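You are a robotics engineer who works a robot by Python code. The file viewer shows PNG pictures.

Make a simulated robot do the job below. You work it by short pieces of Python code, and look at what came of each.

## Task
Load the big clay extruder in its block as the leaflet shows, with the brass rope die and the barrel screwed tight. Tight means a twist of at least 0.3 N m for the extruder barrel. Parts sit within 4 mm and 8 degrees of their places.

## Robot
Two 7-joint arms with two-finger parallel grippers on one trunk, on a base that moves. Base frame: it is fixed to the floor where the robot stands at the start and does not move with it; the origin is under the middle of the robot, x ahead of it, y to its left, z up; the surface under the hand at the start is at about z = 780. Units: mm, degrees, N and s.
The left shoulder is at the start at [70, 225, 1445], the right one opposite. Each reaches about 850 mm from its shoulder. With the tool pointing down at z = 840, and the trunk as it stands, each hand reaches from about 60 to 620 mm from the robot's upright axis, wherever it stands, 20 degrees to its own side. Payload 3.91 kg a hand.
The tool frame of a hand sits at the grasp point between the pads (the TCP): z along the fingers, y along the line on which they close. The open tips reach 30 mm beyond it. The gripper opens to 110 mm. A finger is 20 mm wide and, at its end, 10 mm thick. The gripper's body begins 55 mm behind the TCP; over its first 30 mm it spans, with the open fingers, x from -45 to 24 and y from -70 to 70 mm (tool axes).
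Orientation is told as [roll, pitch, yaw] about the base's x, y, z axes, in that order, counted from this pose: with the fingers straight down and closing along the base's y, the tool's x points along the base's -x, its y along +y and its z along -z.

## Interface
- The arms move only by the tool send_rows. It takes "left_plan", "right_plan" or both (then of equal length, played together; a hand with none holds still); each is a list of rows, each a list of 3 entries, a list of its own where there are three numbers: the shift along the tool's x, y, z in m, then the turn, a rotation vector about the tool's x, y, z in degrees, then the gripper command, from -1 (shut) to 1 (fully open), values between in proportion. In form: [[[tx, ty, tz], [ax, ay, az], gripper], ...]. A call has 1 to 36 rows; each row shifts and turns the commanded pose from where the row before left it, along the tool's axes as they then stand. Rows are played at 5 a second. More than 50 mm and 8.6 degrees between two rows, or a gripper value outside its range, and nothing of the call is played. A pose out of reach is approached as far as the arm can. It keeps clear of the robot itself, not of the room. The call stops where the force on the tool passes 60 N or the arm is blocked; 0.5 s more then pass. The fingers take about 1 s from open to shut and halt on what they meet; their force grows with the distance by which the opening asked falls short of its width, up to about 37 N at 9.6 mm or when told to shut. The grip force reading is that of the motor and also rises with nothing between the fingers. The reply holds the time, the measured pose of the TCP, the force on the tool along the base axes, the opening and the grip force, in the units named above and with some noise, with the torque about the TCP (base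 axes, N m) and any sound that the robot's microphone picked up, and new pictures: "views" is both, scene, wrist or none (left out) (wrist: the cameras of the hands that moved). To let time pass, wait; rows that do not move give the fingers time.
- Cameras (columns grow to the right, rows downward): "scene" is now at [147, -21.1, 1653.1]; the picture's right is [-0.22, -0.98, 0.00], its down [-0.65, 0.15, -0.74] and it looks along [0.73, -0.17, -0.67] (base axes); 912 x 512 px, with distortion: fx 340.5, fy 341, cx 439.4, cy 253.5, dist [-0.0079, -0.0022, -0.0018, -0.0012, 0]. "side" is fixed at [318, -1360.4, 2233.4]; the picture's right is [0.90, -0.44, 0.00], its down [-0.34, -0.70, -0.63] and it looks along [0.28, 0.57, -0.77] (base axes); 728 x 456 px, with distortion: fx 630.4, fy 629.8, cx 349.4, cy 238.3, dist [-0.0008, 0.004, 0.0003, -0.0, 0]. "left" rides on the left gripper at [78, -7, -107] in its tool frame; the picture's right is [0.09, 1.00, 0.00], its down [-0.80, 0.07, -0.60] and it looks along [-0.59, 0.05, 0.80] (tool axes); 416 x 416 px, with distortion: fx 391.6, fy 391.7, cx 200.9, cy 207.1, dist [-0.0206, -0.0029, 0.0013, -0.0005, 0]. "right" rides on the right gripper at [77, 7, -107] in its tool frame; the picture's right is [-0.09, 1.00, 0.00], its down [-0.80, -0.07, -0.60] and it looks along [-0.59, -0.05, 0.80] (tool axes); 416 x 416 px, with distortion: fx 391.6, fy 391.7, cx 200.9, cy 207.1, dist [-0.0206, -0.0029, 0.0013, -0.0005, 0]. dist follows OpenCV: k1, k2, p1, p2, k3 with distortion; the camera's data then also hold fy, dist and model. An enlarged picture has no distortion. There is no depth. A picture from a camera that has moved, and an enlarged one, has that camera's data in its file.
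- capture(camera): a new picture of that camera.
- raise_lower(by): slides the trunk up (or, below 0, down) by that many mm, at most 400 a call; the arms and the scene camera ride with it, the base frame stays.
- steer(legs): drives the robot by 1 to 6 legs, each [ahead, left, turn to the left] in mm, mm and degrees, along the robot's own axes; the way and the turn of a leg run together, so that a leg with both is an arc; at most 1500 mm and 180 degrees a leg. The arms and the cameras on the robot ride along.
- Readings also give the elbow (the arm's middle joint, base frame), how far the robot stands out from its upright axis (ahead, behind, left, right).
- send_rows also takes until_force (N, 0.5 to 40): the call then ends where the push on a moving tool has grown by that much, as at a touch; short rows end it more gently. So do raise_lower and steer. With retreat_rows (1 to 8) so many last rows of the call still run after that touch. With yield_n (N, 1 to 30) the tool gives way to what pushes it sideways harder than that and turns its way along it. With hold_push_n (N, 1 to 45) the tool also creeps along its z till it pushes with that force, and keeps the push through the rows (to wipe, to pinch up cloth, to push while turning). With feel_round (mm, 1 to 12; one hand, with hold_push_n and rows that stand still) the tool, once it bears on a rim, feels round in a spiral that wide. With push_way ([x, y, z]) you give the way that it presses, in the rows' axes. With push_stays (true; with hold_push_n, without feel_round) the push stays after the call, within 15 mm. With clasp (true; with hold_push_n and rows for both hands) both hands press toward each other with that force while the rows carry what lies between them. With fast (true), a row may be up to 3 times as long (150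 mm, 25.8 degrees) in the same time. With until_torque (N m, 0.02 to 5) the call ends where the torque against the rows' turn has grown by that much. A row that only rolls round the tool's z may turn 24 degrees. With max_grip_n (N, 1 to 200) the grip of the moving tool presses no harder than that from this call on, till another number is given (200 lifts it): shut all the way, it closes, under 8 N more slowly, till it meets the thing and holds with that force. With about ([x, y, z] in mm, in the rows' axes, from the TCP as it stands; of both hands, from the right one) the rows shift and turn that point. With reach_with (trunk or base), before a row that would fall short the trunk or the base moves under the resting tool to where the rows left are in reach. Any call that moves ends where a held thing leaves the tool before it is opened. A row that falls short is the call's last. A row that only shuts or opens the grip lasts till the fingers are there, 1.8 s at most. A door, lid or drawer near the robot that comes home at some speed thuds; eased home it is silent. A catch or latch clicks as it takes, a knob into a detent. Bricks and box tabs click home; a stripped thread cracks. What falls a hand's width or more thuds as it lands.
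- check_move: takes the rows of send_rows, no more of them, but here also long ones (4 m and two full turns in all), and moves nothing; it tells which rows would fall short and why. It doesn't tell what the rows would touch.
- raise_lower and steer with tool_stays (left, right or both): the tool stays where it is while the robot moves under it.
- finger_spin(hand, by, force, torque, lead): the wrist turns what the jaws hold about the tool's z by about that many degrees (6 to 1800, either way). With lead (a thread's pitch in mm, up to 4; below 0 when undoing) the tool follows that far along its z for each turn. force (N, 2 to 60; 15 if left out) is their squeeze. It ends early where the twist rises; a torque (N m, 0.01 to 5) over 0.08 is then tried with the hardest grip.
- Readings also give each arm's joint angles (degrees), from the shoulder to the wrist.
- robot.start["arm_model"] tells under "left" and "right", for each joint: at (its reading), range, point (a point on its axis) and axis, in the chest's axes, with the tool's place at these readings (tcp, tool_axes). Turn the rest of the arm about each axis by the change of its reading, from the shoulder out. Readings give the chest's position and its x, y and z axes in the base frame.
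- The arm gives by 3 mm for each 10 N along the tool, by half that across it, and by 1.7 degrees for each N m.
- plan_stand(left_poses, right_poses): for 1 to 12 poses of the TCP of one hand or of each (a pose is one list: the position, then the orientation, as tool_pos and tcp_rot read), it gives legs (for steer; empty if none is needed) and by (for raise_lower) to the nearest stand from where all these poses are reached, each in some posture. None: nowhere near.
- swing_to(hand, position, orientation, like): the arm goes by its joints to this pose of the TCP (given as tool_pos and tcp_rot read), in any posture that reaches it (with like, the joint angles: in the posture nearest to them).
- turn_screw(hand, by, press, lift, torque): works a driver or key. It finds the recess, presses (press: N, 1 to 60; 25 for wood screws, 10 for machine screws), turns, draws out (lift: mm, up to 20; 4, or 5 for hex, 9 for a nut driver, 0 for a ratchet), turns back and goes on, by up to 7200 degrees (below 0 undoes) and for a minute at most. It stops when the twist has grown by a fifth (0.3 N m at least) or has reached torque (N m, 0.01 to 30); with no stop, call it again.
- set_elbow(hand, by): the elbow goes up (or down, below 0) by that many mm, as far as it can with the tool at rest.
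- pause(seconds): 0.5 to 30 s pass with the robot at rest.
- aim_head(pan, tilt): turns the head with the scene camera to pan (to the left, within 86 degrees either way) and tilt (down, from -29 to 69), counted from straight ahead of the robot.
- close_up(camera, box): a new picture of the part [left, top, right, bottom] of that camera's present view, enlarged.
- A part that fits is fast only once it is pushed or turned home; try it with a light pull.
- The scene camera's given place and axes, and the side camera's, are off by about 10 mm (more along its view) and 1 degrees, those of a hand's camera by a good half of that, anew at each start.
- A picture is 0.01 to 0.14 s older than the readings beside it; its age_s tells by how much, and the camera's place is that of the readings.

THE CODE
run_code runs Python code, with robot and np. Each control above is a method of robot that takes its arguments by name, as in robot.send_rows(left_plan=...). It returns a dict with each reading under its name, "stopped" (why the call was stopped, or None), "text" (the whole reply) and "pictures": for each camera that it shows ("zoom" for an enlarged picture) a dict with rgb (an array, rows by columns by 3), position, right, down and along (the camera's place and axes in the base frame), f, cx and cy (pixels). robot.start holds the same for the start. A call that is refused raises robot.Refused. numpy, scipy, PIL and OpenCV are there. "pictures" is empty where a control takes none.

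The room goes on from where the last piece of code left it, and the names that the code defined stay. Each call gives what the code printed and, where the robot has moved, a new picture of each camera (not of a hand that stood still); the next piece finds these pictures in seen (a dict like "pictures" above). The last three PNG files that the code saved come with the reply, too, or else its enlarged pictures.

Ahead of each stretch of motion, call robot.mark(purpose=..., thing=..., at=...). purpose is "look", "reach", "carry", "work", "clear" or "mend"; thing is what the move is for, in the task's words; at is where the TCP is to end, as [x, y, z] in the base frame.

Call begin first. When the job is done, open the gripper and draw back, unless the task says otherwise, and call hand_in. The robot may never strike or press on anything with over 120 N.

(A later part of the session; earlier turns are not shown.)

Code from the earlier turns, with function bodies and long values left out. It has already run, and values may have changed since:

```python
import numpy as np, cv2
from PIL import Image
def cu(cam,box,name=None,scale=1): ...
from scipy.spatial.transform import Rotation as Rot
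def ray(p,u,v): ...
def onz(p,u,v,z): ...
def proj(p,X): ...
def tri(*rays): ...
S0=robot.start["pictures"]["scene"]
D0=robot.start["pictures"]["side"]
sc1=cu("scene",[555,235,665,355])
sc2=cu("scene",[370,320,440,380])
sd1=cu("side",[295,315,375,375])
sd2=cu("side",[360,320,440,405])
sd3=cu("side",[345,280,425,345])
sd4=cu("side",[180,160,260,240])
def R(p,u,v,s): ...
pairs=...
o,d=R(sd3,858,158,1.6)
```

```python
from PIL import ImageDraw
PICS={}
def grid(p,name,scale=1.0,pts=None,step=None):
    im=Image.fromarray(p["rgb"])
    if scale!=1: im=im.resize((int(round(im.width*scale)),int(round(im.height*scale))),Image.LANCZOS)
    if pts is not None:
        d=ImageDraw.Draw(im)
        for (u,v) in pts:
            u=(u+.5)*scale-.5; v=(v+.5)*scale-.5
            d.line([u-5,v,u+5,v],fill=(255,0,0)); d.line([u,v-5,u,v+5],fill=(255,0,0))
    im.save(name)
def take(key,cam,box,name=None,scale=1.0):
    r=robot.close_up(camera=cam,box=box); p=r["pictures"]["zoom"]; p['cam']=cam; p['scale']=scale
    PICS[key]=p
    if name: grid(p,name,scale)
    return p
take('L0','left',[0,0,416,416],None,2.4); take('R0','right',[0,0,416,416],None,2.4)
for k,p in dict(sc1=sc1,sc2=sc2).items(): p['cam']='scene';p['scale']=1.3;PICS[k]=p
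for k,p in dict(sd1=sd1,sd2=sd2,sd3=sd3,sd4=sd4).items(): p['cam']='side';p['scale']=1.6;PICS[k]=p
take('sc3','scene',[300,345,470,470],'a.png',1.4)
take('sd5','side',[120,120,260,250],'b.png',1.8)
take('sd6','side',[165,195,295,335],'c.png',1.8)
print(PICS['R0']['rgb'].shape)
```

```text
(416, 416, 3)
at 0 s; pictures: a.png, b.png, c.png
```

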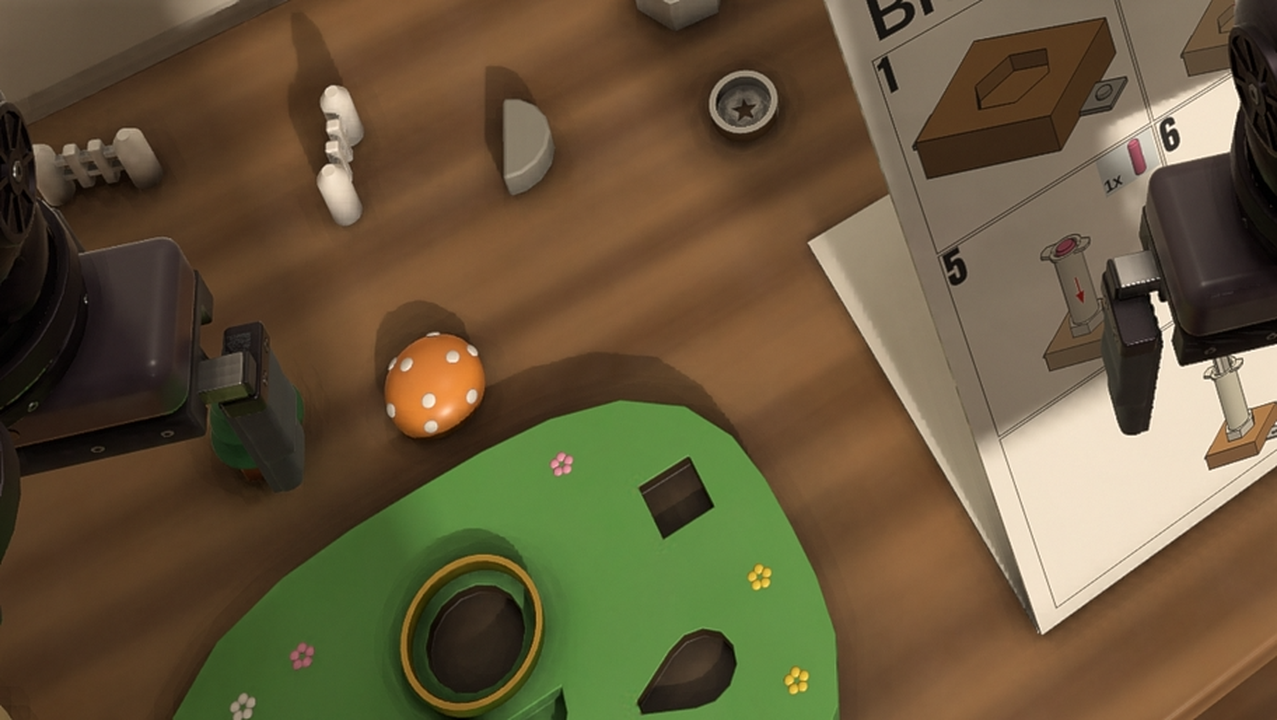

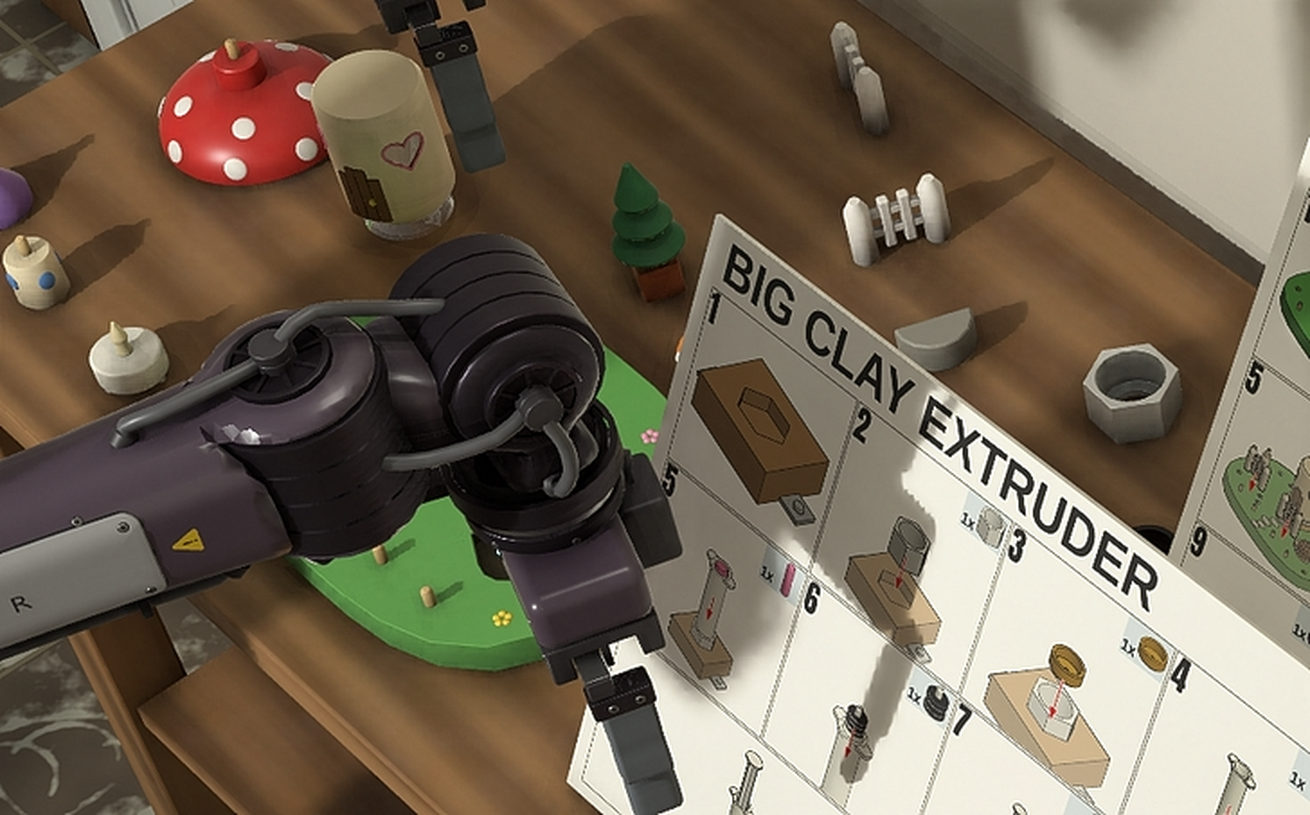

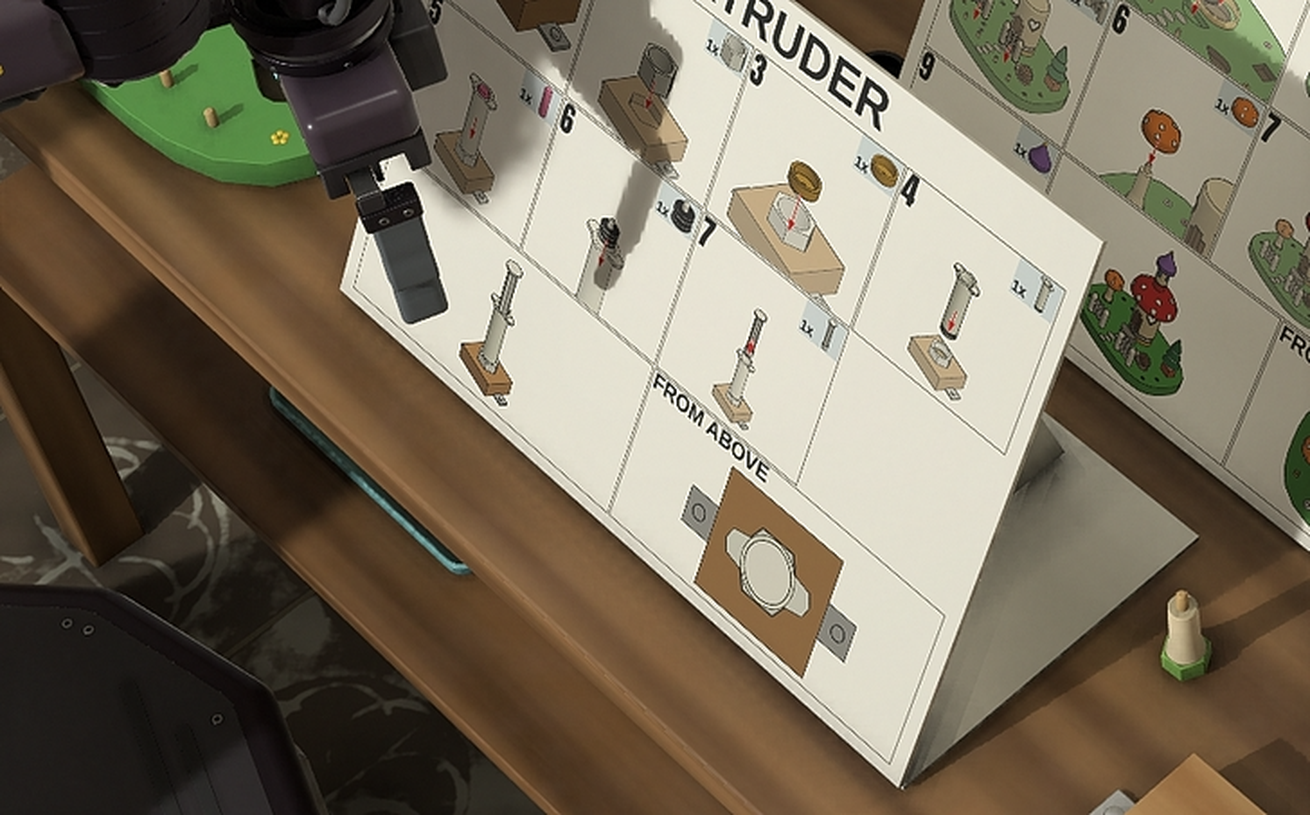

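```python
from scipy.optimize import least_squares
R0T=np.diag([-1.,1,-1])
def Rtool(rpy): return Rot.from_euler('xyz',rpy,degrees=True).as_matrix()@R0T
def rpy_of(Rm): return Rot.from_matrix(Rm@R0T).as_euler('xyz',degrees=True)
CAMS=['scene','side','left','right']
MOUNT={c:np.zeros(6) for c in CAMS}   # rot(deg, cam axes), shift(mm, cam axes)
def campose(p,m=None):
    if m is None: m=MOUNT[p['cam']]
    Rc=np.stack([p['right'],p['down'],p['along']],1)
    U,_,Vt=np.linalg.svd(Rc);Rc=U@Vt
    return np.array(p['position'])+Rc@m[3:],Rc@Rot.from_rotvec(np.radians(m[:3])).as_matrix()
def cor(p,m=None):
    o,Rc=campose(p,m); q=dict(p); q['position']=o;q['right'],q['down'],q['along']=Rc.T; return q
def norm_xy(p,u,v):
    s=p.get('scale',1); u=(u+.5)/s-.5; v=(v+.5)/s-.5
    fx=p['f']; fy=p.get('fy',fx)
    x=(u-p['cx'])/fx; y=(v-p['cy'])/fy
    if p.get('dist') is not None and np.any(p['dist']):
        K=np.array([[fx,0,p['cx']],[0,fy,p['cy']],[0,0,1]])
        x,y=cv2.undistortPoints(np.array([[[u,v]]],float),K,np.array(p['dist'],float))[0,0]
    return np.array([x,y])
def RY(key,u,v):
    p=PICS[key]; o,Rc=campose(p); x,y=norm_xy(p,u,v); d=Rc@np.array([x,y,1]); return o,d/np.linalg.norm(d)
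def ONZ(key,u,v,z):
    o,d=RY(key,u,v); return o+d*(z-o[2])/d[2]
def PJ(key,X):
    p=PICS[key]; s=p.get('scale',1); return (proj(cor(p),X)+.5)*s-.5
OBS=[]; FIX={}
def ob(key,sig=1.5,**kw):
    for n,uv in kw.items(): OBS.append((key,n,uv,sig))
ob('R0',leafNL=(800,3),frNL=(777,36),frL=(905,284),i56=(516,437),i67=(193,557),iBM=(171,319))
ob('L0',pink1=(344,63),white1=(431,17),tree=(376,492),d1=(180,349),d2=(184,317),d3=(238,351),d4=(213,400),d5=(151,392))
ob('sc3',pink1=(302,656),white1=(243,707),d1=(429,401),d2=(431,427),d3=(391,410),d4=(406,364),d5=(453,356),leafNL=(1040,633),frNL=(1057,607),frL=(1000,439),frTL=(873,60),pink2=(562,464),yel=(796,681),hr1=(504,99))
ob('sd5',tree=(628,163),pink2=(650,436),yel=(501,619),leafTL=(719,214),frTL=(711,287),hr1=(969,308))
ob('sd6',leafNL=(341,290),frNL=(354,288),i56=(521,250),i67=(655,367),iBM=(610,514),leafTR=(1104,242))
ob('sc1',leafTR=(331,173),b1=(530,406),b2=(651,508),b3=(539,584),b4=(415,482),pist=(457,353),clay=(402,211),barrel=(650,167),plunger=(739,117),b2b=(636,533),b3b=(526,609))
ob('sd1',sig=2.5,b1=(728,364),b2=(466,608),b3=(167,347),b4=(432,114),pist=(858,206),b2b=(468,665),b3b=(174,404))
ob('sd3',sig=2.5,clay=(527,313)); ob('sd2',sig=2.5,barrel=(498,180),plunger=(716,355))
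ob('sc2',leafTL=(728,275),frTL=(824,397),cap=(443,204)); ob('sd4',sig=2.5,cap=(997,178))
st=robot.start
def toolpt(r,hand,x): return np.array(r[hand+'_tool_pos'])+Rtool(r[hand+'_tcp_rot'])@np.array(x,float)
for key,hand in(('R0','right'),('L0','left')):
    print(key,PJ(key,[toolpt(st,hand,x) for x in ([10,55,30],[-10,55,30],[10,-55,30],[-10,-55,30])]))
def BA(verbose=True):
    names=sorted({o[1] for o in OBS}-set(FIX))
    names=[n for n in names if len({o[0] for o in OBS if o[1]==n})>1]
    use=[o for o in OBS if o[1] in names or o[1] in FIX]
    X0=np.array([tri(*[RY(o[0],*o[2]) for o in use if o[1]==n])[0] for n in names])
    xy=[norm_xy(PICS[o[0]],*o[2]) for o in use]
    pri={'scene':np.array([.6,.6,.6,6,6,10]),'side':np.array([.6,.6,.6,6,6,15]),'left':np.array([.35,.35,.35,3,3,4]),'right':np.array([.35,.35,.35,3,3,4])}
    keys=sorted({o[0] for o in use})
    def res(x,raw=False):
        M={c:x[6*i:6*i+6] for i,c in enumerate(CAMS)}; X=dict(zip(names,x[24:].reshape(-1,3))); X.update(FIX)
        cp={k:campose(PICS[k],M[PICS[k]['cam']]) for k in keys}
        out=[]
        for (k,n,uv,sg),m in zip(use,xy):
            o,Rc=cp[k]; c=Rc.T@(X[n]-o); p=PICS[k]
            out.append((c[:2]/c[2]-m)*p['f']*p.get('scale',1)/(1 if raw else sg))
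        if raw: return out
        return np.concatenate(out+[M[c]/pri[c] for c in CAMS])
    s=least_squares(res,np.concatenate([MOUNT[c] for c in CAMS]+[X0.ravel()]),loss='soft_l1',f_scale=2)
    for i,c in enumerate(CAMS): MOUNT[c]=s.x[6*i:6*i+6].copy()
    P=dict(zip(names,s.x[24:].reshape(-1,3)))
    C=np.linalg.inv(s.jac.T@s.jac); sd=np.sqrt(np.diag(C))
    if verbose:
        for i,c in enumerate(CAMS): print(c,np.round(MOUNT[c],2).tolist(),np.round(sd[6*i:6*i+6],2).tolist())
        for (k,n,uv,sg),r in zip(use,res(s.x,True)):
            if np.linalg.norm(r)>2*sg: print('  res',k,n,r)
    return P,dict(zip(names,sd[24:].reshape(-1,3)))
P,SD=BA()
for n in P: print(n,P[n],SD[n])
for key,hand in(('R0','right'),('L0','left')):
    print(key,PJ(key,[toolpt(st,hand,x) for x in ([10,55,30],[-10,55,30],[10,-55,30],[-10,-55,30])]))
```

```text
R0 [[809.9 299.6]
 [795.8 407. ]
 [138.1 353.6]
 [172.5 453.5]]
L0 [[818.9 362.1]
 [784.5 462.4]
 [138.5 307.2]
 [153.9 415.3]]
scene [-1.14, -0.41, 0.01, 2.87, 10.37, -10.78] [0.34, 0.29, 0.22, 4.51, 4.58, 5.57]
side [-0.48, 0.24, 0.71, 0.75, -0.65, -6.11] [0.21, 0.21, 0.31, 5.61, 5.28, 12.04]
left [0.08, -0.07, 0.06, -0.69, -0.03, -0.42] [0.33, 0.34, 0.34, 2.66, 2.47, 3.78]
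right [-0.18, 0.07, -0.03, 1.25, 1.86, 1.41] [0.34, 0.32, 0.26, 2.52, 2.48, 3.67]
b1 [ 665.3 -644.4  805.3] [4.5 5.2 6.2]
b2 [ 591.1 -670.6  804.4] [4.3 5.2 6. ]
b2b [ 590.6 -671.1  780.6] [4.3 5.2 6.1]
b3 [ 561.  -586.2  804.2] [4.  4.7 5.7]
b3b [ 560.8 -586.8  780.7] [4.  4.7 5.9]
b4 [ 636.  -558.2  801. ] [4.2 4.6 5.9]
barrel [ 739.1 -730.2  903.2] [4.7 5.7 6.2]
cap [700.2  -1.4 805.4] [4.5 3.  6.2]
clay [ 777.1 -612.1  856.9] [4.8 5.1 6.2]
d1 [507.9 126.3 805.1] [3.7 2.7 5.9]
d2 [499.6 126.8 799. ] [3.7 2.7 6. ]
d3 [509.8 143.1 799.9] [3.8 2.8 6. ]
d4 [525.1 135.3 806.1] [3.9 2.7 5.9]
d5 [524.3 115.5 805.5] [3.8 2.7 5.9]
frL [ 417.7 -100.9  865.9] [3.1 2.6 4.8]
frNL [ 377.2 -115.5  790.8] [3.  2.7 5.5]
frTL [ 500.1  -70.9 1018.4] [3.3 2.5 4.4]
hr1 [646.8  88.5 797.6] [4.4 3.2 6.3]
i56 [ 452.6 -193.5  864.8] [3.2 2.6 4.4]
i67 [ 486.  -288.8  864.1] [3.2 3.1 4.2]
iBM [ 445.7 -304.1  789.4] [3.2 3.2 4.6]
leafNL [ 371.2 -107.7  783.2] [3.  2.7 5.5]
leafTL [ 513.6  -56.2 1043.8] [3.4 2.6 4.4]
leafTR [ 653.9 -453.2 1044.6] [3.7 3.8 4.7]
pink1 [420.9 177.3 803.2] [3.2 2.8 6.6]
pink2 [472.1  73.5 799.5] [3.5 3.  6. ]
pist [ 707.3 -623.4  806.8] [4.6 5.1 6.3]
plunger [ 765.6 -805.2  902.7] [5.  6.1 6.5]
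tree [512.8 193.4 866.8] [3.8 2.9 4.3]
white1 [408.4 199.4 801.9] [3.1 2.9 7. ]
yel [371.6  -9.3 799.1] [3.1 2.8 5.6]
R0 [[804.3 283.1]
 [790.2 392.6]
 [126.  337.7]
 [161.6 439.5]]
L0 [[823.2 363.5]
 [788.8 463.6]
 [145.1 309.7]
 [160.  417.4]]
at 0 s; pictures: none, as the robot has not moved
```

```python
np.set_printoptions(precision=2,suppress=True)
for i in range(4):
    r=robot.capture(camera='right'); p=r['pictures']['right']; print(p['position'],np.array(p['along'])*100,np.array(p['right'])*100)
print(r.keys()); print(r['text'])
print(PICS['R0']['position'],PICS['L0']['position'],PICS['R0']['f'],PICS['R0']['cx'])
print([m for m in dir(robot) if not m.startswith('_')])
take('Ra','right',[270,90,370,190],'a.png',2.0)
take('Rb','right',[0,110,100,210],'b.png',2.0)
take('La','left',[0,100,100,200],'c.png',2.0)
```

```text
[ 319.  -192.1 1068.2] [ 59.13  -5.26 -80.47] [ 8.78 99.61 -0.06]
[ 319.  -192.1 1068.2] [ 59.13  -5.26 -80.47] [ 8.78 99.61 -0.06]
[ 319.  -192.1 1068.2] [ 59.13  -5.26 -80.47] [ 8.78 99.61 -0.06]
[ 319.  -192.1 1068.2] [ 59.13  -5.26 -80.47] [ 8.78 99.61 -0.06]
dict_keys(['stopped', 'text', 'taken', 'pictures'])
taken
[ 319.  -192.1 1068.2] [ 366.1  209.5 1066.3] 386.0 200.5
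['Refused', 'start']
at 0 s; pictures: a.png, b.png, c.png
```

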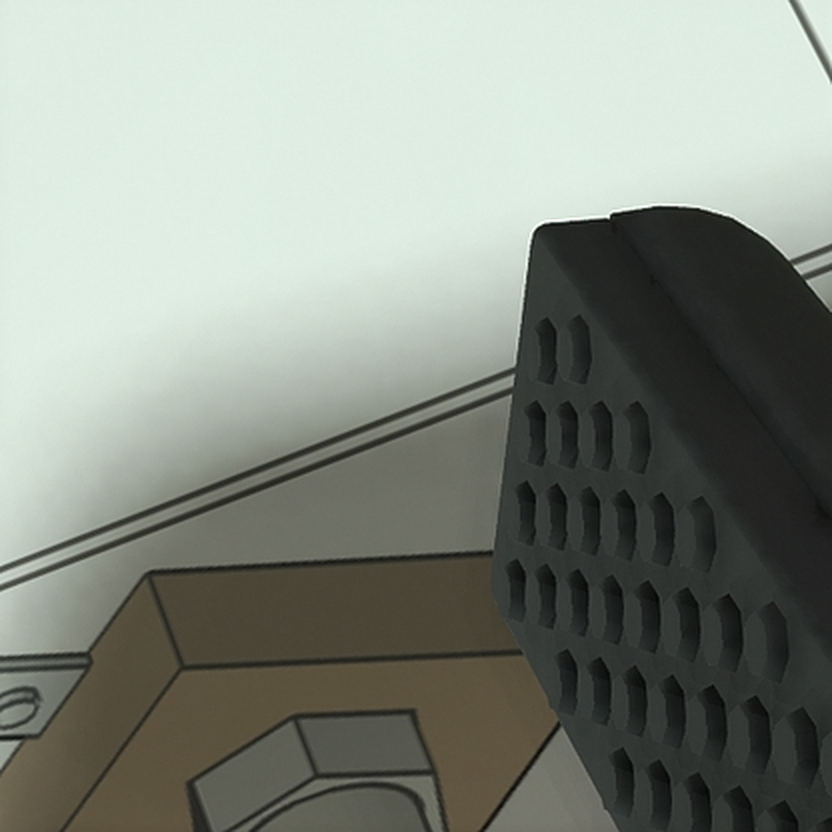

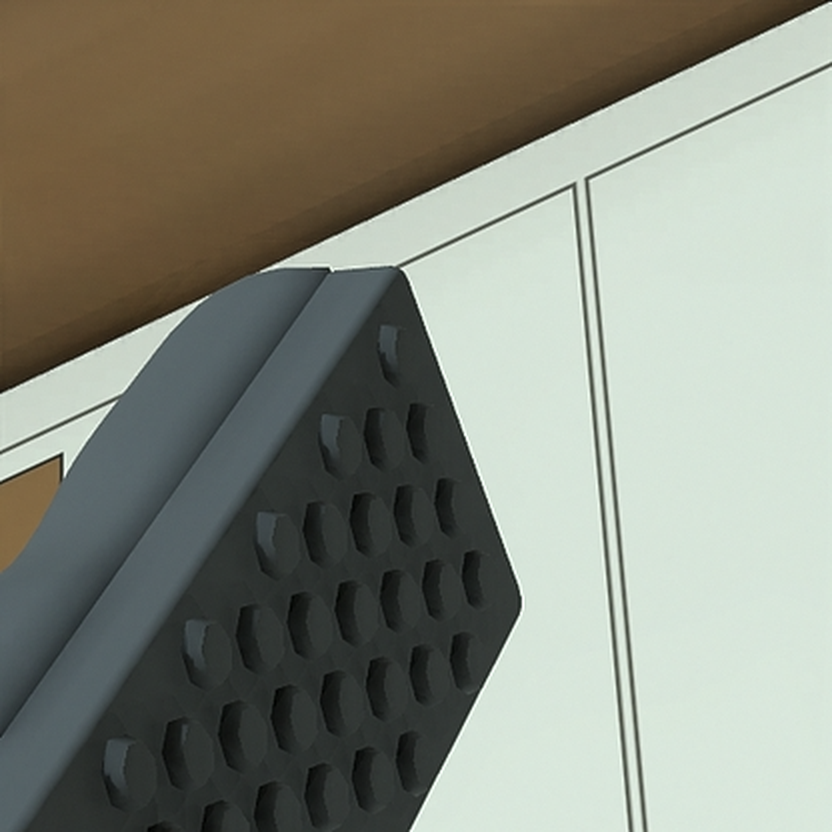

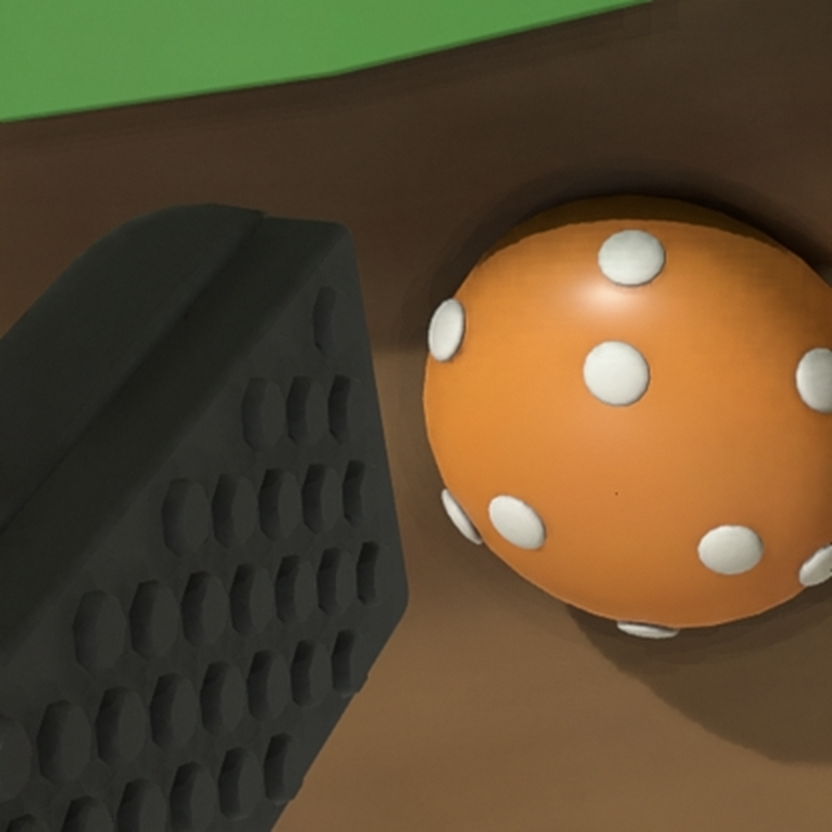

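```python
def nomrot(s):
    a=np.radians(5.05*s); t=np.radians(36.35)
    right=np.array([np.sin(-a),np.cos(a),0]); 
    rad=np.array([np.cos(a),np.sin(a),0])
    along=-rad*np.sin(t)+np.array([0,0,np.cos(t)]); down=np.cross(along,right)
    return np.stack([right,down,along],1)
NOMR={'right':nomrot(1),'left':nomrot(-1)}
NOMP={'right':np.array([77.3,7.0,-107.2]),'left':np.array([77.6,-6.8,-106.9])}
def toolpose(p):
    o,Rc=campose(p,np.zeros(6)); Rt=Rc@NOMR[p['cam']].T; return o-Rt@NOMP[p['cam']],Rt
for k in('R0','L0'):
    o,Rt=toolpose(PICS[k]); print(o,rpy_of(Rt))
print(NOMR['right'].T)
TOBS=[]  # (key, kind, sx, sy, opening, uv, sig)
def tob(key,kind,sx,sy,uv,op=110,sig=2): TOBS.append((key,kind,sx,sy,op,uv,sig))
tob('Ra','tip',1,1,(535,226),sig=6);tob('Ra','tip',-1,1,(491,597),sig=6)
tob('Rb','tip',1,-1,(402,265),sig=6);tob('Rb','tip',-1,-1,(524,605),sig=6)
tob('La','tip',1,-1,(349,223),sig=6);tob('La','tip',-1,-1,(410,607),sig=6)
tob('L0','tip',1,1,(824,370));tob('L0','tip',-1,1,(789,470))
tob('L0','scr',1,-1,(65,790));tob('L0','scr',1,1,(852,838));tob('R0','scr',1,-1,(70,727));tob('R0','scr',1,1,(755,680))
ZC={'b2b':0,'b3b':0}   # points at a known height over the table
SAME=[('b1','b2'),('b2','b3'),('b3','b4'),('pink1','white1'),('pink1','pink2'),('pink2','yel'),('leafTL','leafTR'),('frNL','iBM'),('frL','i67')]
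EXT=np.array([9.7,30,24,33,-45,780.])
def BA(verbose=True):
    global EXT
    names=sorted({o[1] for o in OBS}-set(FIX))
    names=[n for n in names if len({o[0] for o in OBS if o[1]==n})>1]
    use=[o for o in OBS if o[1] in names or o[1] in FIX]
    X0=np.array([tri(*[RY(o[0],*o[2]) for o in use if o[1]==n])[0] for n in names])
    xy=[norm_xy(PICS[o[0]],*o[2]) for o in use]
    txy=[norm_xy(PICS[o[0]],*o[5]) for o in TOBS]
    pri={'scene':np.array([.7,.7,.7,7,7,16]),'side':np.array([.7,.7,.7,7,7,16]),'left':np.array([.45,.45,.45,3.5,3.5,9]),'right':np.array([.45,.45,.45,3.5,3.5,9])}
    keys=sorted({o[0] for o in use}|{o[0] for o in TOBS})
    base={k:campose(PICS[k],np.zeros(6)) for k in keys}
    tp={k:toolpose(PICS[k]) for k in {o[0] for o in TOBS}}
    def res(x,raw=False):
        M={c:x[6*i:6*i+6] for i,c in enumerate(CAMS)}; E=x[24:30]; X=dict(zip(names,x[30:].reshape(-1,3))); X.update(FIX)
        MR={c:Rot.from_rotvec(np.radians(M[c][:3])).as_matrix() for c in CAMS}
        cp={k:(base[k][0]+base[k][1]@M[PICS[k]['cam']][3:],base[k][1]@MR[PICS[k]['cam']]) for k in keys}
        out=[]
        for (k,n,uv,sg),m in zip(use,xy):
            o,Rc=cp[k]; c=Rc.T@(X[n]-o); p=PICS[k]
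            out.append((c[:2]/c[2]-m)*p['f']*p.get('scale',1)/(1 if raw else sg))
        for (k,kind,sx,sy,op,uv,sg),m in zip(TOBS,txy):
            t=np.array([sx*E[0],sy*op/2,E[1]]) if kind=='tip' else np.array([E[2],sy*E[3],E[4]])
            o,Rc=cp[k]; c=Rc.T@(tp[k][0]+tp[k][1]@t-o); p=PICS[k]
            out.append((c[:2]/c[2]-m)*p['f']*p.get('scale',1)/(1 if raw else sg))
        if raw: return out
        ex=[(E-np.array([9.7,30,24,33,-60,780]))/np.array([.7,1,3,20,20,3])]
        ex.append(np.array([(X[n][2]-E[5]-h)/.7 for n,h in ZC.items() if n in X]+[(X[a][2]-X[b][2])/.5 for a,b in SAME if a in X and b in X]))
        return np.concatenate(out+ex+[M[c]/pri[c] for c in CAMS])
    s=least_squares(res,np.concatenate([MOUNT[c] for c in CAMS]+[EXT,X0.ravel()]),loss='soft_l1',f_scale=2)
    for i,c in enumerate(CAMS): MOUNT[c]=s.x[6*i:6*i+6].copy()
    EXT=s.x[24:30].copy()
    P=dict(zip(names,s.x[30:].reshape(-1,3)))
    C=np.linalg.inv(s.jac.T@s.jac); sd=np.sqrt(np.diag(C))
    if verbose:
        for i,c in enumerate(CAMS): print(c,np.round(MOUNT[c],2).tolist(),np.round(sd[6*i:6*i+6],2).tolist())
        print('ext',EXT,sd[24:30])
        for o,r in zip(use+TOBS,res(s.x,True)):
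            if np.linalg.norm(r)>2*o[-1]: print('  res',o[:2],r)
    return P,dict(zip(names,sd[30:].reshape(-1,3)))
P,SD=BA()
for n in P: print(n,P[n],SD[n])
```

```text
[ 396.42 -199.16  961.09] [-0.04 -0.06  0.01]
[443.9  216.42 959.55] [ 0.04 -0.11  0.03]
[[-0.09  1.    0.  ]
 [-0.8  -0.07 -0.59]
 [-0.59 -0.05  0.81]]
scene [-1.3, -0.4, 0.17, 0.26, 10.18, -4.37] [0.22, 0.19, 0.13, 3.29, 3.25, 2.44]
side [-0.52, 0.27, 0.89, -1.94, -2.66, 5.96] [0.17, 0.18, 0.17, 5.69, 4.96, 5.89]
left [-0.01, -0.16, -0.36, 3.03, -1.62, 9.53] [0.28, 0.12, 0.12, 0.27, 0.89, 0.84]
right [-0.26, 0.24, 0.26, 2.82, 2.72, 1.46] [0.29, 0.2, 0.1, 0.58, 0.92, 0.84]
ext [  9.62  29.69  24.15  24.32 -63.83 778.48] [0.12 0.95 1.81 0.88 1.7  1.83]
  res ('sc1', 'b4') [ 1.64 -3.19]
b1 [ 665.01 -638.57  801.89] [1.89 2.06 1.9 ]
b2 [ 590.86 -664.6   801.66] [1.81 2.07 1.86]
b2b [ 590.29 -665.17  778.36] [1.85 2.09 1.87]
b3 [ 561.22 -580.49  801.35] [1.64 1.82 1.85]
b3b [ 560.81 -581.19  778.53] [1.68 1.84 1.84]
b4 [ 635.44 -553.44  800.78] [1.73 1.84 1.89]
barrel [ 738.17 -724.3   899.9 ] [2.06 2.33 2.24]
cap [701.18   0.92 803.55] [1.37 0.85 2.21]
clay [ 776.24 -606.96  853.91] [1.97 2.05 2.19]
d1 [513.1  129.72 796.88] [1.24 0.56 2.16]
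d2 [504.75 130.26 791.08] [1.23 0.56 2.21]
d3 [514.94 146.54 791.84] [1.32 0.54 2.35]
d4 [530.51 138.77 797.6 ] [1.36 0.56 2.26]
d5 [529.72 118.88 797.08] [1.29 0.59 2.13]
frL [420.03 -97.58 864.71] [0.75 0.6  1.38]
frNL [ 379.2  -112.05  789.78] [0.84 0.6  1.52]
frTL [ 502.07  -68.33 1016.41] [1.18 0.92 1.86]
hr1 [648.26  90.55 795.86] [1.35 1.03 2.32]
i56 [ 454.14 -191.28  865.  ] [1.06 0.49 1.6 ]
i67 [ 486.79 -286.49  864.63] [1.06 0.79 1.34]
iBM [ 446.66 -301.22  789.81] [1.08 0.9  1.49]
leafNL [ 373.26 -104.13  782.09] [0.9  0.67 1.87]
leafTL [ 515.56  -53.83 1041.67] [1.24 0.99 1.81]
leafTR [ 654.1  -448.83 1041.66] [1.64 1.46 1.83]
pink1 [425.21 180.68 797.75] [0.8  0.45 1.62]
pink2 [474.36  76.14 797.82] [0.98 0.72 1.6 ]
pist [ 706.66 -617.91  804.15] [1.91 2.05 2.12]
plunger [ 764.45 -798.99  899.16] [2.21 2.56 2.37]
tree [514.95 197.5  862.16] [1.19 0.48 1.75]
white1 [412.41 202.49 797.72] [0.78 0.45 1.66]
yel [374.07  -6.24 797.83] [0.9  0.68 1.62]
at 0 s; pictures: none, as the robot has not moved
```

```python
def hexfit(pts):
    pts=np.array(pts)[:,:2]; c=pts.mean(0); d=pts-c; r=np.linalg.norm(d,axis=1); a=np.degrees(np.arctan2(d[:,1],d[:,0]))
    am=np.degrees(np.angle(np.mean(np.exp(6j*np.radians(a)))))/6
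    return c,r,am, r.mean()*np.sqrt(3)
def circfit(pts):
    pts=np.array(pts)[:,:2]; A=np.c_[2*pts,np.ones(len(pts))]; s=np.linalg.lstsq(A,(pts**2).sum(1),rcond=None)[0]
    return s[:2],2*np.sqrt(s[2]+s[0]**2+s[1]**2)
def ring(key,uvs,z): return circfit([ONZ(key,*uv,z) for uv in uvs])
print('cap sc',hexfit([ONZ('sc2',*uv,803.6) for uv in [(457,127),(528,167),(518,252),(431,284),(356,241),(371,160)]]))
print('cap sd',hexfit([ONZ('sd4',*uv,803.6) for uv in [(1025,134),(1066,169),(1037,214),(969,222),(928,186),(957,143)]]))
print('cap bore',ring('sc2',[(375,207),(511,200),(447,146),(437,266)],803.6), ring('sd4',[(945,180),(1048,175),(997,142),(997,213)],803.6))
o,d=RY('sc2',441,338); c=ONZ('sc2',431,284,803.6); t=((c-o)[:2]@d[:2])/(d[:2]@d[:2]); print('cap bottom',o+t*d,c)
print('pocket sd',hexfit([ONZ('sd1',*uv,801.5) for uv in [(478,254),(562,326),(531,429),(416,458),(331,385),(363,284)]]))
print('pocket sc',hexfit([ONZ('sc1',*uv,801.5) for uv in [(515,453),(564,470),(583,510),(553,531),(502,512),(485,473)]]))
o,d=RY('sd1',478,280); c=ONZ('sd1',478,254,801.5); t=((c-o)[:2]@d[:2])/(d[:2]@d[:2]); print('pocket floor',o+t*d,c)
for z in (790,793):
    print('die',z,ring('sd3',[(790,160),(926,160),(858,103),(858,215)],z),ring('sd3',[(803,160),(912,160),(858,113),(858,205)],z))
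print('die bottom',ONZ('sd3',857,235,779))
print('star die',ring('sc2',[(507,480),(640,474),(577,415),(570,537)],791),ring('sc2',[(520,479),(627,474),(576,427),(571,525)],791),ONZ('sc2',572,556,779))
print('piston top',ring('sd1',[(794,237),(921,237),(858,176),(858,290)],793), ONZ('sd1',858,325,779))
print('piston stud',ring('sd1',[(838,215),(877,215),(858,195)],802))
print('clay',ring('sd3',[(471,320),(582,320),(527,272),(527,366)],851),ONZ('sd3',518,527,779))
print('barrel rim',ring('sd2',[(425,182),(572,180),(498,114),(500,246)],899),ring('sd2',[(445,180),(552,180),(498,132),(498,228)],899))
print('wing',[ONZ('sd2',*uv,900) for uv in [(550,94),(577,100),(592,127),(567,160),(511,115),(403,236),(416,259),(443,266),(484,243),(427,198)]])
print('barrel body',np.linalg.norm(ONZ('sd2',428,300,830)-ONZ('sd2',548,300,830)))
print('plunger',ring('sd2',[(650,357),(782,357),(716,298),(716,414)],899))
print('rack',[ONZ('sd2',*uv,803) for uv in [(346,334),(708,642),(831,511)]],ONZ('sd2',703,684,779))
take('x','side',[368,325,412,372],'a.png',1.6)
take('y','scene',[598,245,652,305],'b.png',1.4)
take('z','side',[185,235,225,275],'c.png',1.6)
```

```text
cap sc (array([700.95,   0.78]), array([23.56, 23.7 , 24.91, 23.36, 23.93, 24.42]), np.float64(-15.610018885242772), np.float64(41.53431114842305))
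cap sd (array([701.33,   1.06]), array([22.6 , 23.96, 23.09, 22.45, 23.89, 22.84]), np.float64(-16.690267558922297), np.float64(40.0761554362218))
cap bore (array([700.76,   0.96]), np.float64(35.46478557495647)) (array([701.26,   1.36]), np.float64(34.91837386550517))
cap bottom [678.34   6.76 777.98] [678.34   6.66 803.6 ]
pocket sd (array([ 613.02, -609.21]), array([25.21, 25.26, 25.22, 24.96, 25.27, 25.18]), np.float64(-10.655852838276356), np.float64(43.61818233634891))
pocket sc (array([ 613.81, -609.95]), array([25.04, 25.22, 25.24, 25.24, 25.04, 25.14]), np.float64(-10.164871514956712), np.float64(43.56557910293349))
pocket floor [ 629.12 -589.97  790.48] [ 629.47 -590.11  801.5 ]
die 790 (array([ 890.99, -570.05]), np.float64(33.08526198758121)) (array([ 890.87, -570.02]), np.float64(26.846925779343536))
die 793 (array([ 889.8 , -571.69]), np.float64(33.0163565297997)) (array([ 889.68, -571.65]), np.float64(26.791012674880612))
die bottom [ 883.87 -583.3   779.  ]
star die (array([624.91, -21.17]), np.float64(32.87022711719099)) (array([624.83, -21.15]), np.float64(26.423607752905045)) [610.26 -17.71 779.  ]
piston top (array([ 706.38, -618.04]), np.float64(27.73628016726114)) [ 699.8  -631.12  779.  ]
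piston stud (array([ 706.25, -618.21]), np.float64(8.470732208333521))
clay (array([ 776.41, -606.66]), np.float64(25.566170788785165)) [ 770.62 -617.85  779.  ]
barrel rim (array([ 738.2 , -723.98]), np.float64(41.65811954228047)) (array([ 738.17, -724.07]), np.float64(30.302713597900922))
wing [array([ 764.32, -707.11,  900.  ]), array([ 770.17, -712.29,  900.  ]), array([ 769.61, -721.82,  900.  ]), array([ 758.08, -727.82,  900.  ]), array([ 751.14, -708.02,  900.  ]), array([ 705.52, -727.97,  900.  ]), array([ 705.29, -735.93,  900.  ]), array([ 710.92, -741.25,  900.  ]), array([ 724.53, -740.15,  900.  ]), array([ 717.22, -720.51,  900.  ])]
barrel body 34.871580652167765
plunger (array([ 764.58, -798.98]), np.float64(35.75766975025019))
rack [array([ 703.18, -703.25,  803.  ]), array([ 748.78, -835.52,  803.  ]), array([ 800.91, -816.82,  803.  ])] [ 748.17 -837.25  779.  ]
at 0 s; pictures: a.png, b.png, c.png
```

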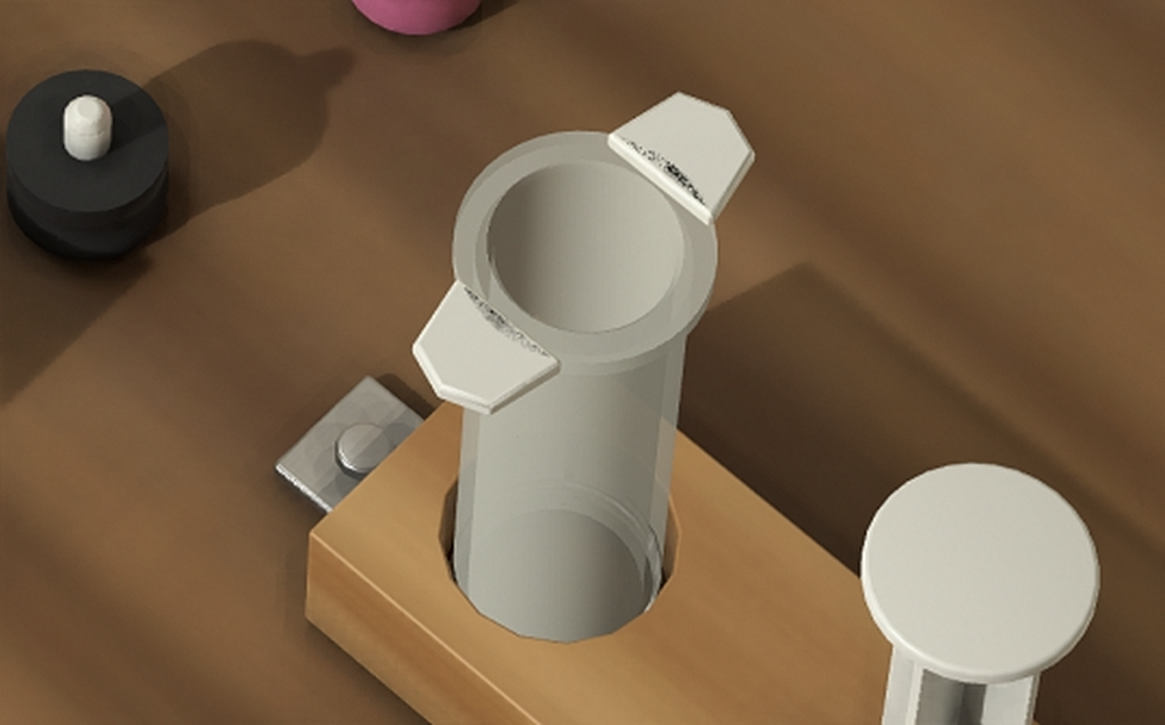

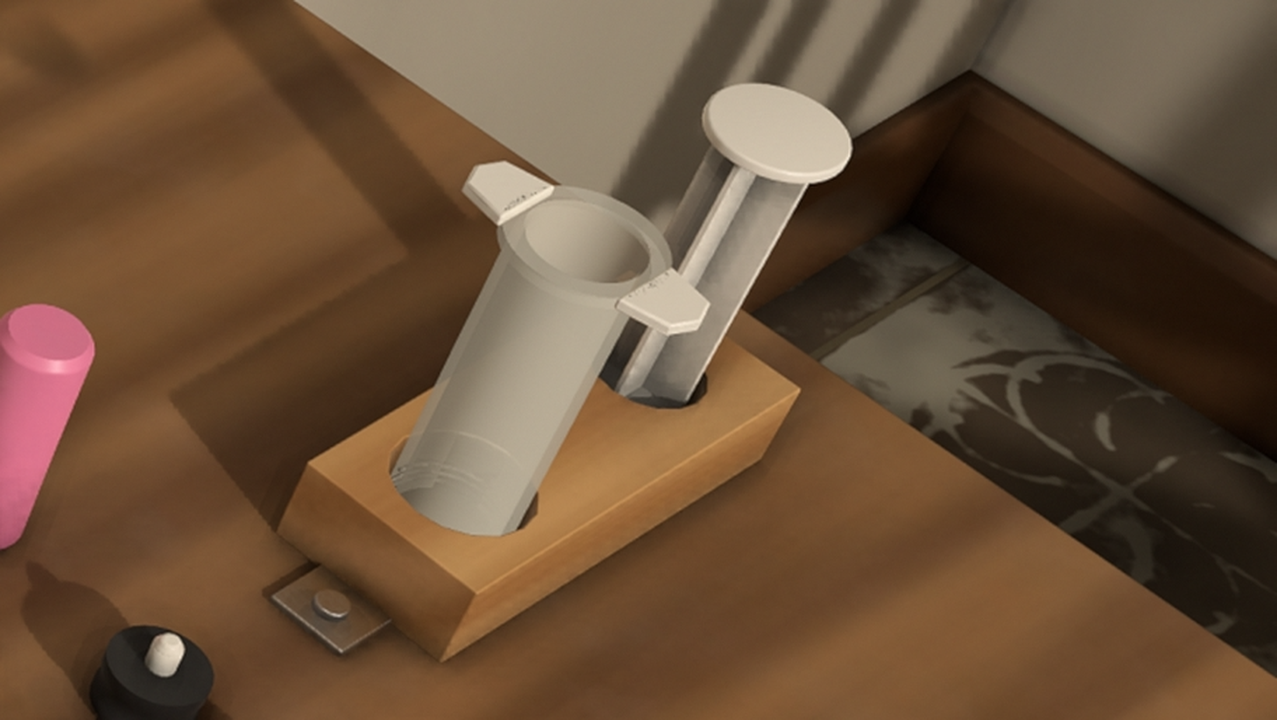

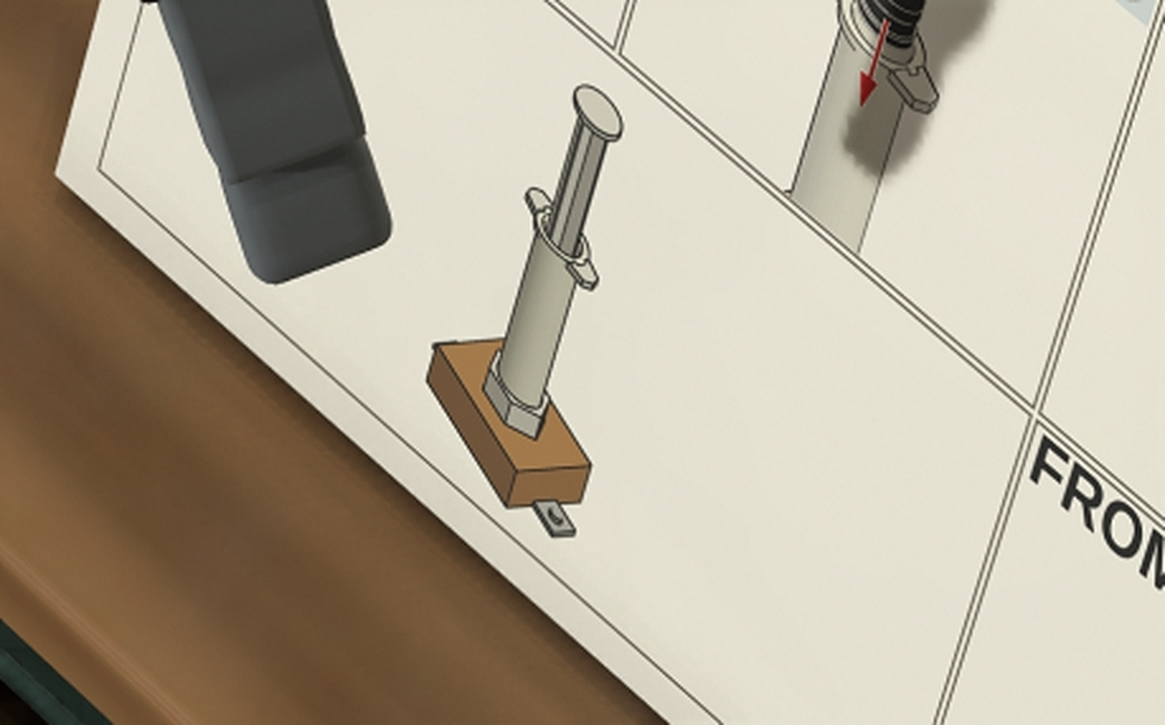

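```python
TH=np.radians(19.5); UV=np.array([[np.cos(TH),np.sin(TH),0],[-np.sin(TH),np.cos(TH),0],[0,0,1]])
def uv(X): return UV@np.array(X,float)
def xy(U): return UV.T@np.array(U,float)
for k,c,p in(('S0','scene',S0),('D0','side',D0)):
    p['cam']=c;p['scale']=1;PICS[k]=p
for nm,(u,v) in {'T far-left':(145,428),'T far-right':(570,227),'T near-right':(688,311),'T front':(450,505),'leaf1 near-right':(583,367),'leaf1 back-left':(416,385),'leaf2 backleft':(421,308)}.items():
    print(nm,uv(ONZ('S0',u,v,779)))
for nm,(u,v) in {'T far-left':(177,88),'T near-left':(54,155),'T far-right':(509,327),'leaf1 near-right':(273,330),'leaf2 near-right':(369,309),'leaf2 back-right':(413,269),'leaf1 back-right':(323,288)}.items():
    print('side',nm,uv(ONZ('D0',u,v,779)))
for nm,(u,v) in {'chair fl foot':(648,434),'chair fr foot':(749,479),'chair rl foot':(663,357),'leg':(594,411)}.items():
    print(nm,uv(ONZ('S0',u,v,0)))
for nm,(u,v) in {'seat fl':(697,393),'seat fr':(840,444),'seat rl':(701,312)}.items():
    print(nm,uv(ONZ('S0',u,v,450)))
print('leaf2 top L',uv(tri(RY('S0',423,255),RY('D0',296,139))[0]))
print('leaf2 top R',uv(tri(RY('S0',541,206),RY('D0',411,215))[0]))
print('leg L foot',uv(ONZ('sd6',100,568,0)),uv(ONZ('sd6',145,535,0)))
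for z in (200,300,400,500,550): print('shelf',z,uv(ONZ('sd6',545,812,z)),uv(ONZ('sd6',0,285,z)))
for n in('cap','pist','clay','barrel','plunger','leafTL','leafTR','leafNL','tree','hr1'): print(n,uv(P[n]))
print(uv([891,-570,789]),uv([613.3,-609.5,801]))
take('x','scene',[500,300,780,512],'a.png',1.4)
take('y','side',[0,0,728,456],'b.png',1.8)
```

```text
T far-left [768.15 384.64 779.  ]
T far-right [  758.39 -1083.09   779.  ]
T near-right [  261.71 -1074.09   779.  ]
T front [ 245.87 -161.43  779.  ]
leaf1 near-right [ 310.89 -643.09  779.  ]
leaf1 back-left [ 513.04 -229.33  779.  ]
leaf2 backleft [ 727.38 -367.63  779.  ]
side T far-left [762.49 372.45 779.  ]
side T near-left [269.01 383.3  779.  ]
side T far-right [  756.67 -1088.59   779.  ]
side leaf1 near-right [ 320.77 -641.29  779.  ]
side leaf2 near-right [ 543.39 -781.54  779.  ]
side leaf2 back-right [ 727.68 -781.94  779.  ]
side leaf1 back-right [ 506.23 -642.4   779.  ]
chair fl foot [   94.78 -1151.8      0.  ]
chair fr foot [ -244.7  -1348.09    -0.  ]
chair rl foot [  287.19 -1568.45     0.  ]
leg [  296.47 -1028.18     0.  ]
seat fl [   91.05 -1127.7    450.  ]
seat fr [ -261.17 -1353.59   450.  ]
seat rl [  280.37 -1498.93   450.  ]
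leaf2 top L [ 690.48 -366.38 1039.83]
leaf2 top R [ 689.41 -781.11 1041.18]
leg L foot [292.68 321.69   0.  ] [332.27 322.18   0.  ]
shelf 200 [ 339.96 -192.82  200.  ] [342.48 422.8  200.  ]
shelf 300 [ 315.75 -251.43  300.  ] [318.15 333.86 300.  ]
shelf 400 [ 291.54 -310.05  400.  ] [293.82 244.93 400.  ]
shelf 500 [ 267.34 -368.67  500.  ] [269.49 155.99 500.  ]
shelf 550 [ 255.23 -397.98  550.  ] [257.32 111.52 550.  ]
cap [ 661.26 -233.19  803.55]
pist [ 459.87 -818.36  804.15]
clay [ 529.11 -831.26  853.91]
barrel [ 454.06 -929.16  899.9 ]
plunger [  453.89 -1008.34   899.16]
leafTL [ 468.02 -222.84 1041.67]
leafTR [ 466.76 -641.43 1041.66]
leafNL [ 317.1  -222.75  782.09]
tree [551.34  14.28 862.16]
hr1 [ 641.3  -131.04  795.86]
[ 649.62 -834.73  789.  ] [ 374.67 -779.26  801.  ]
at 0 s; pictures: a.png, b.png
```

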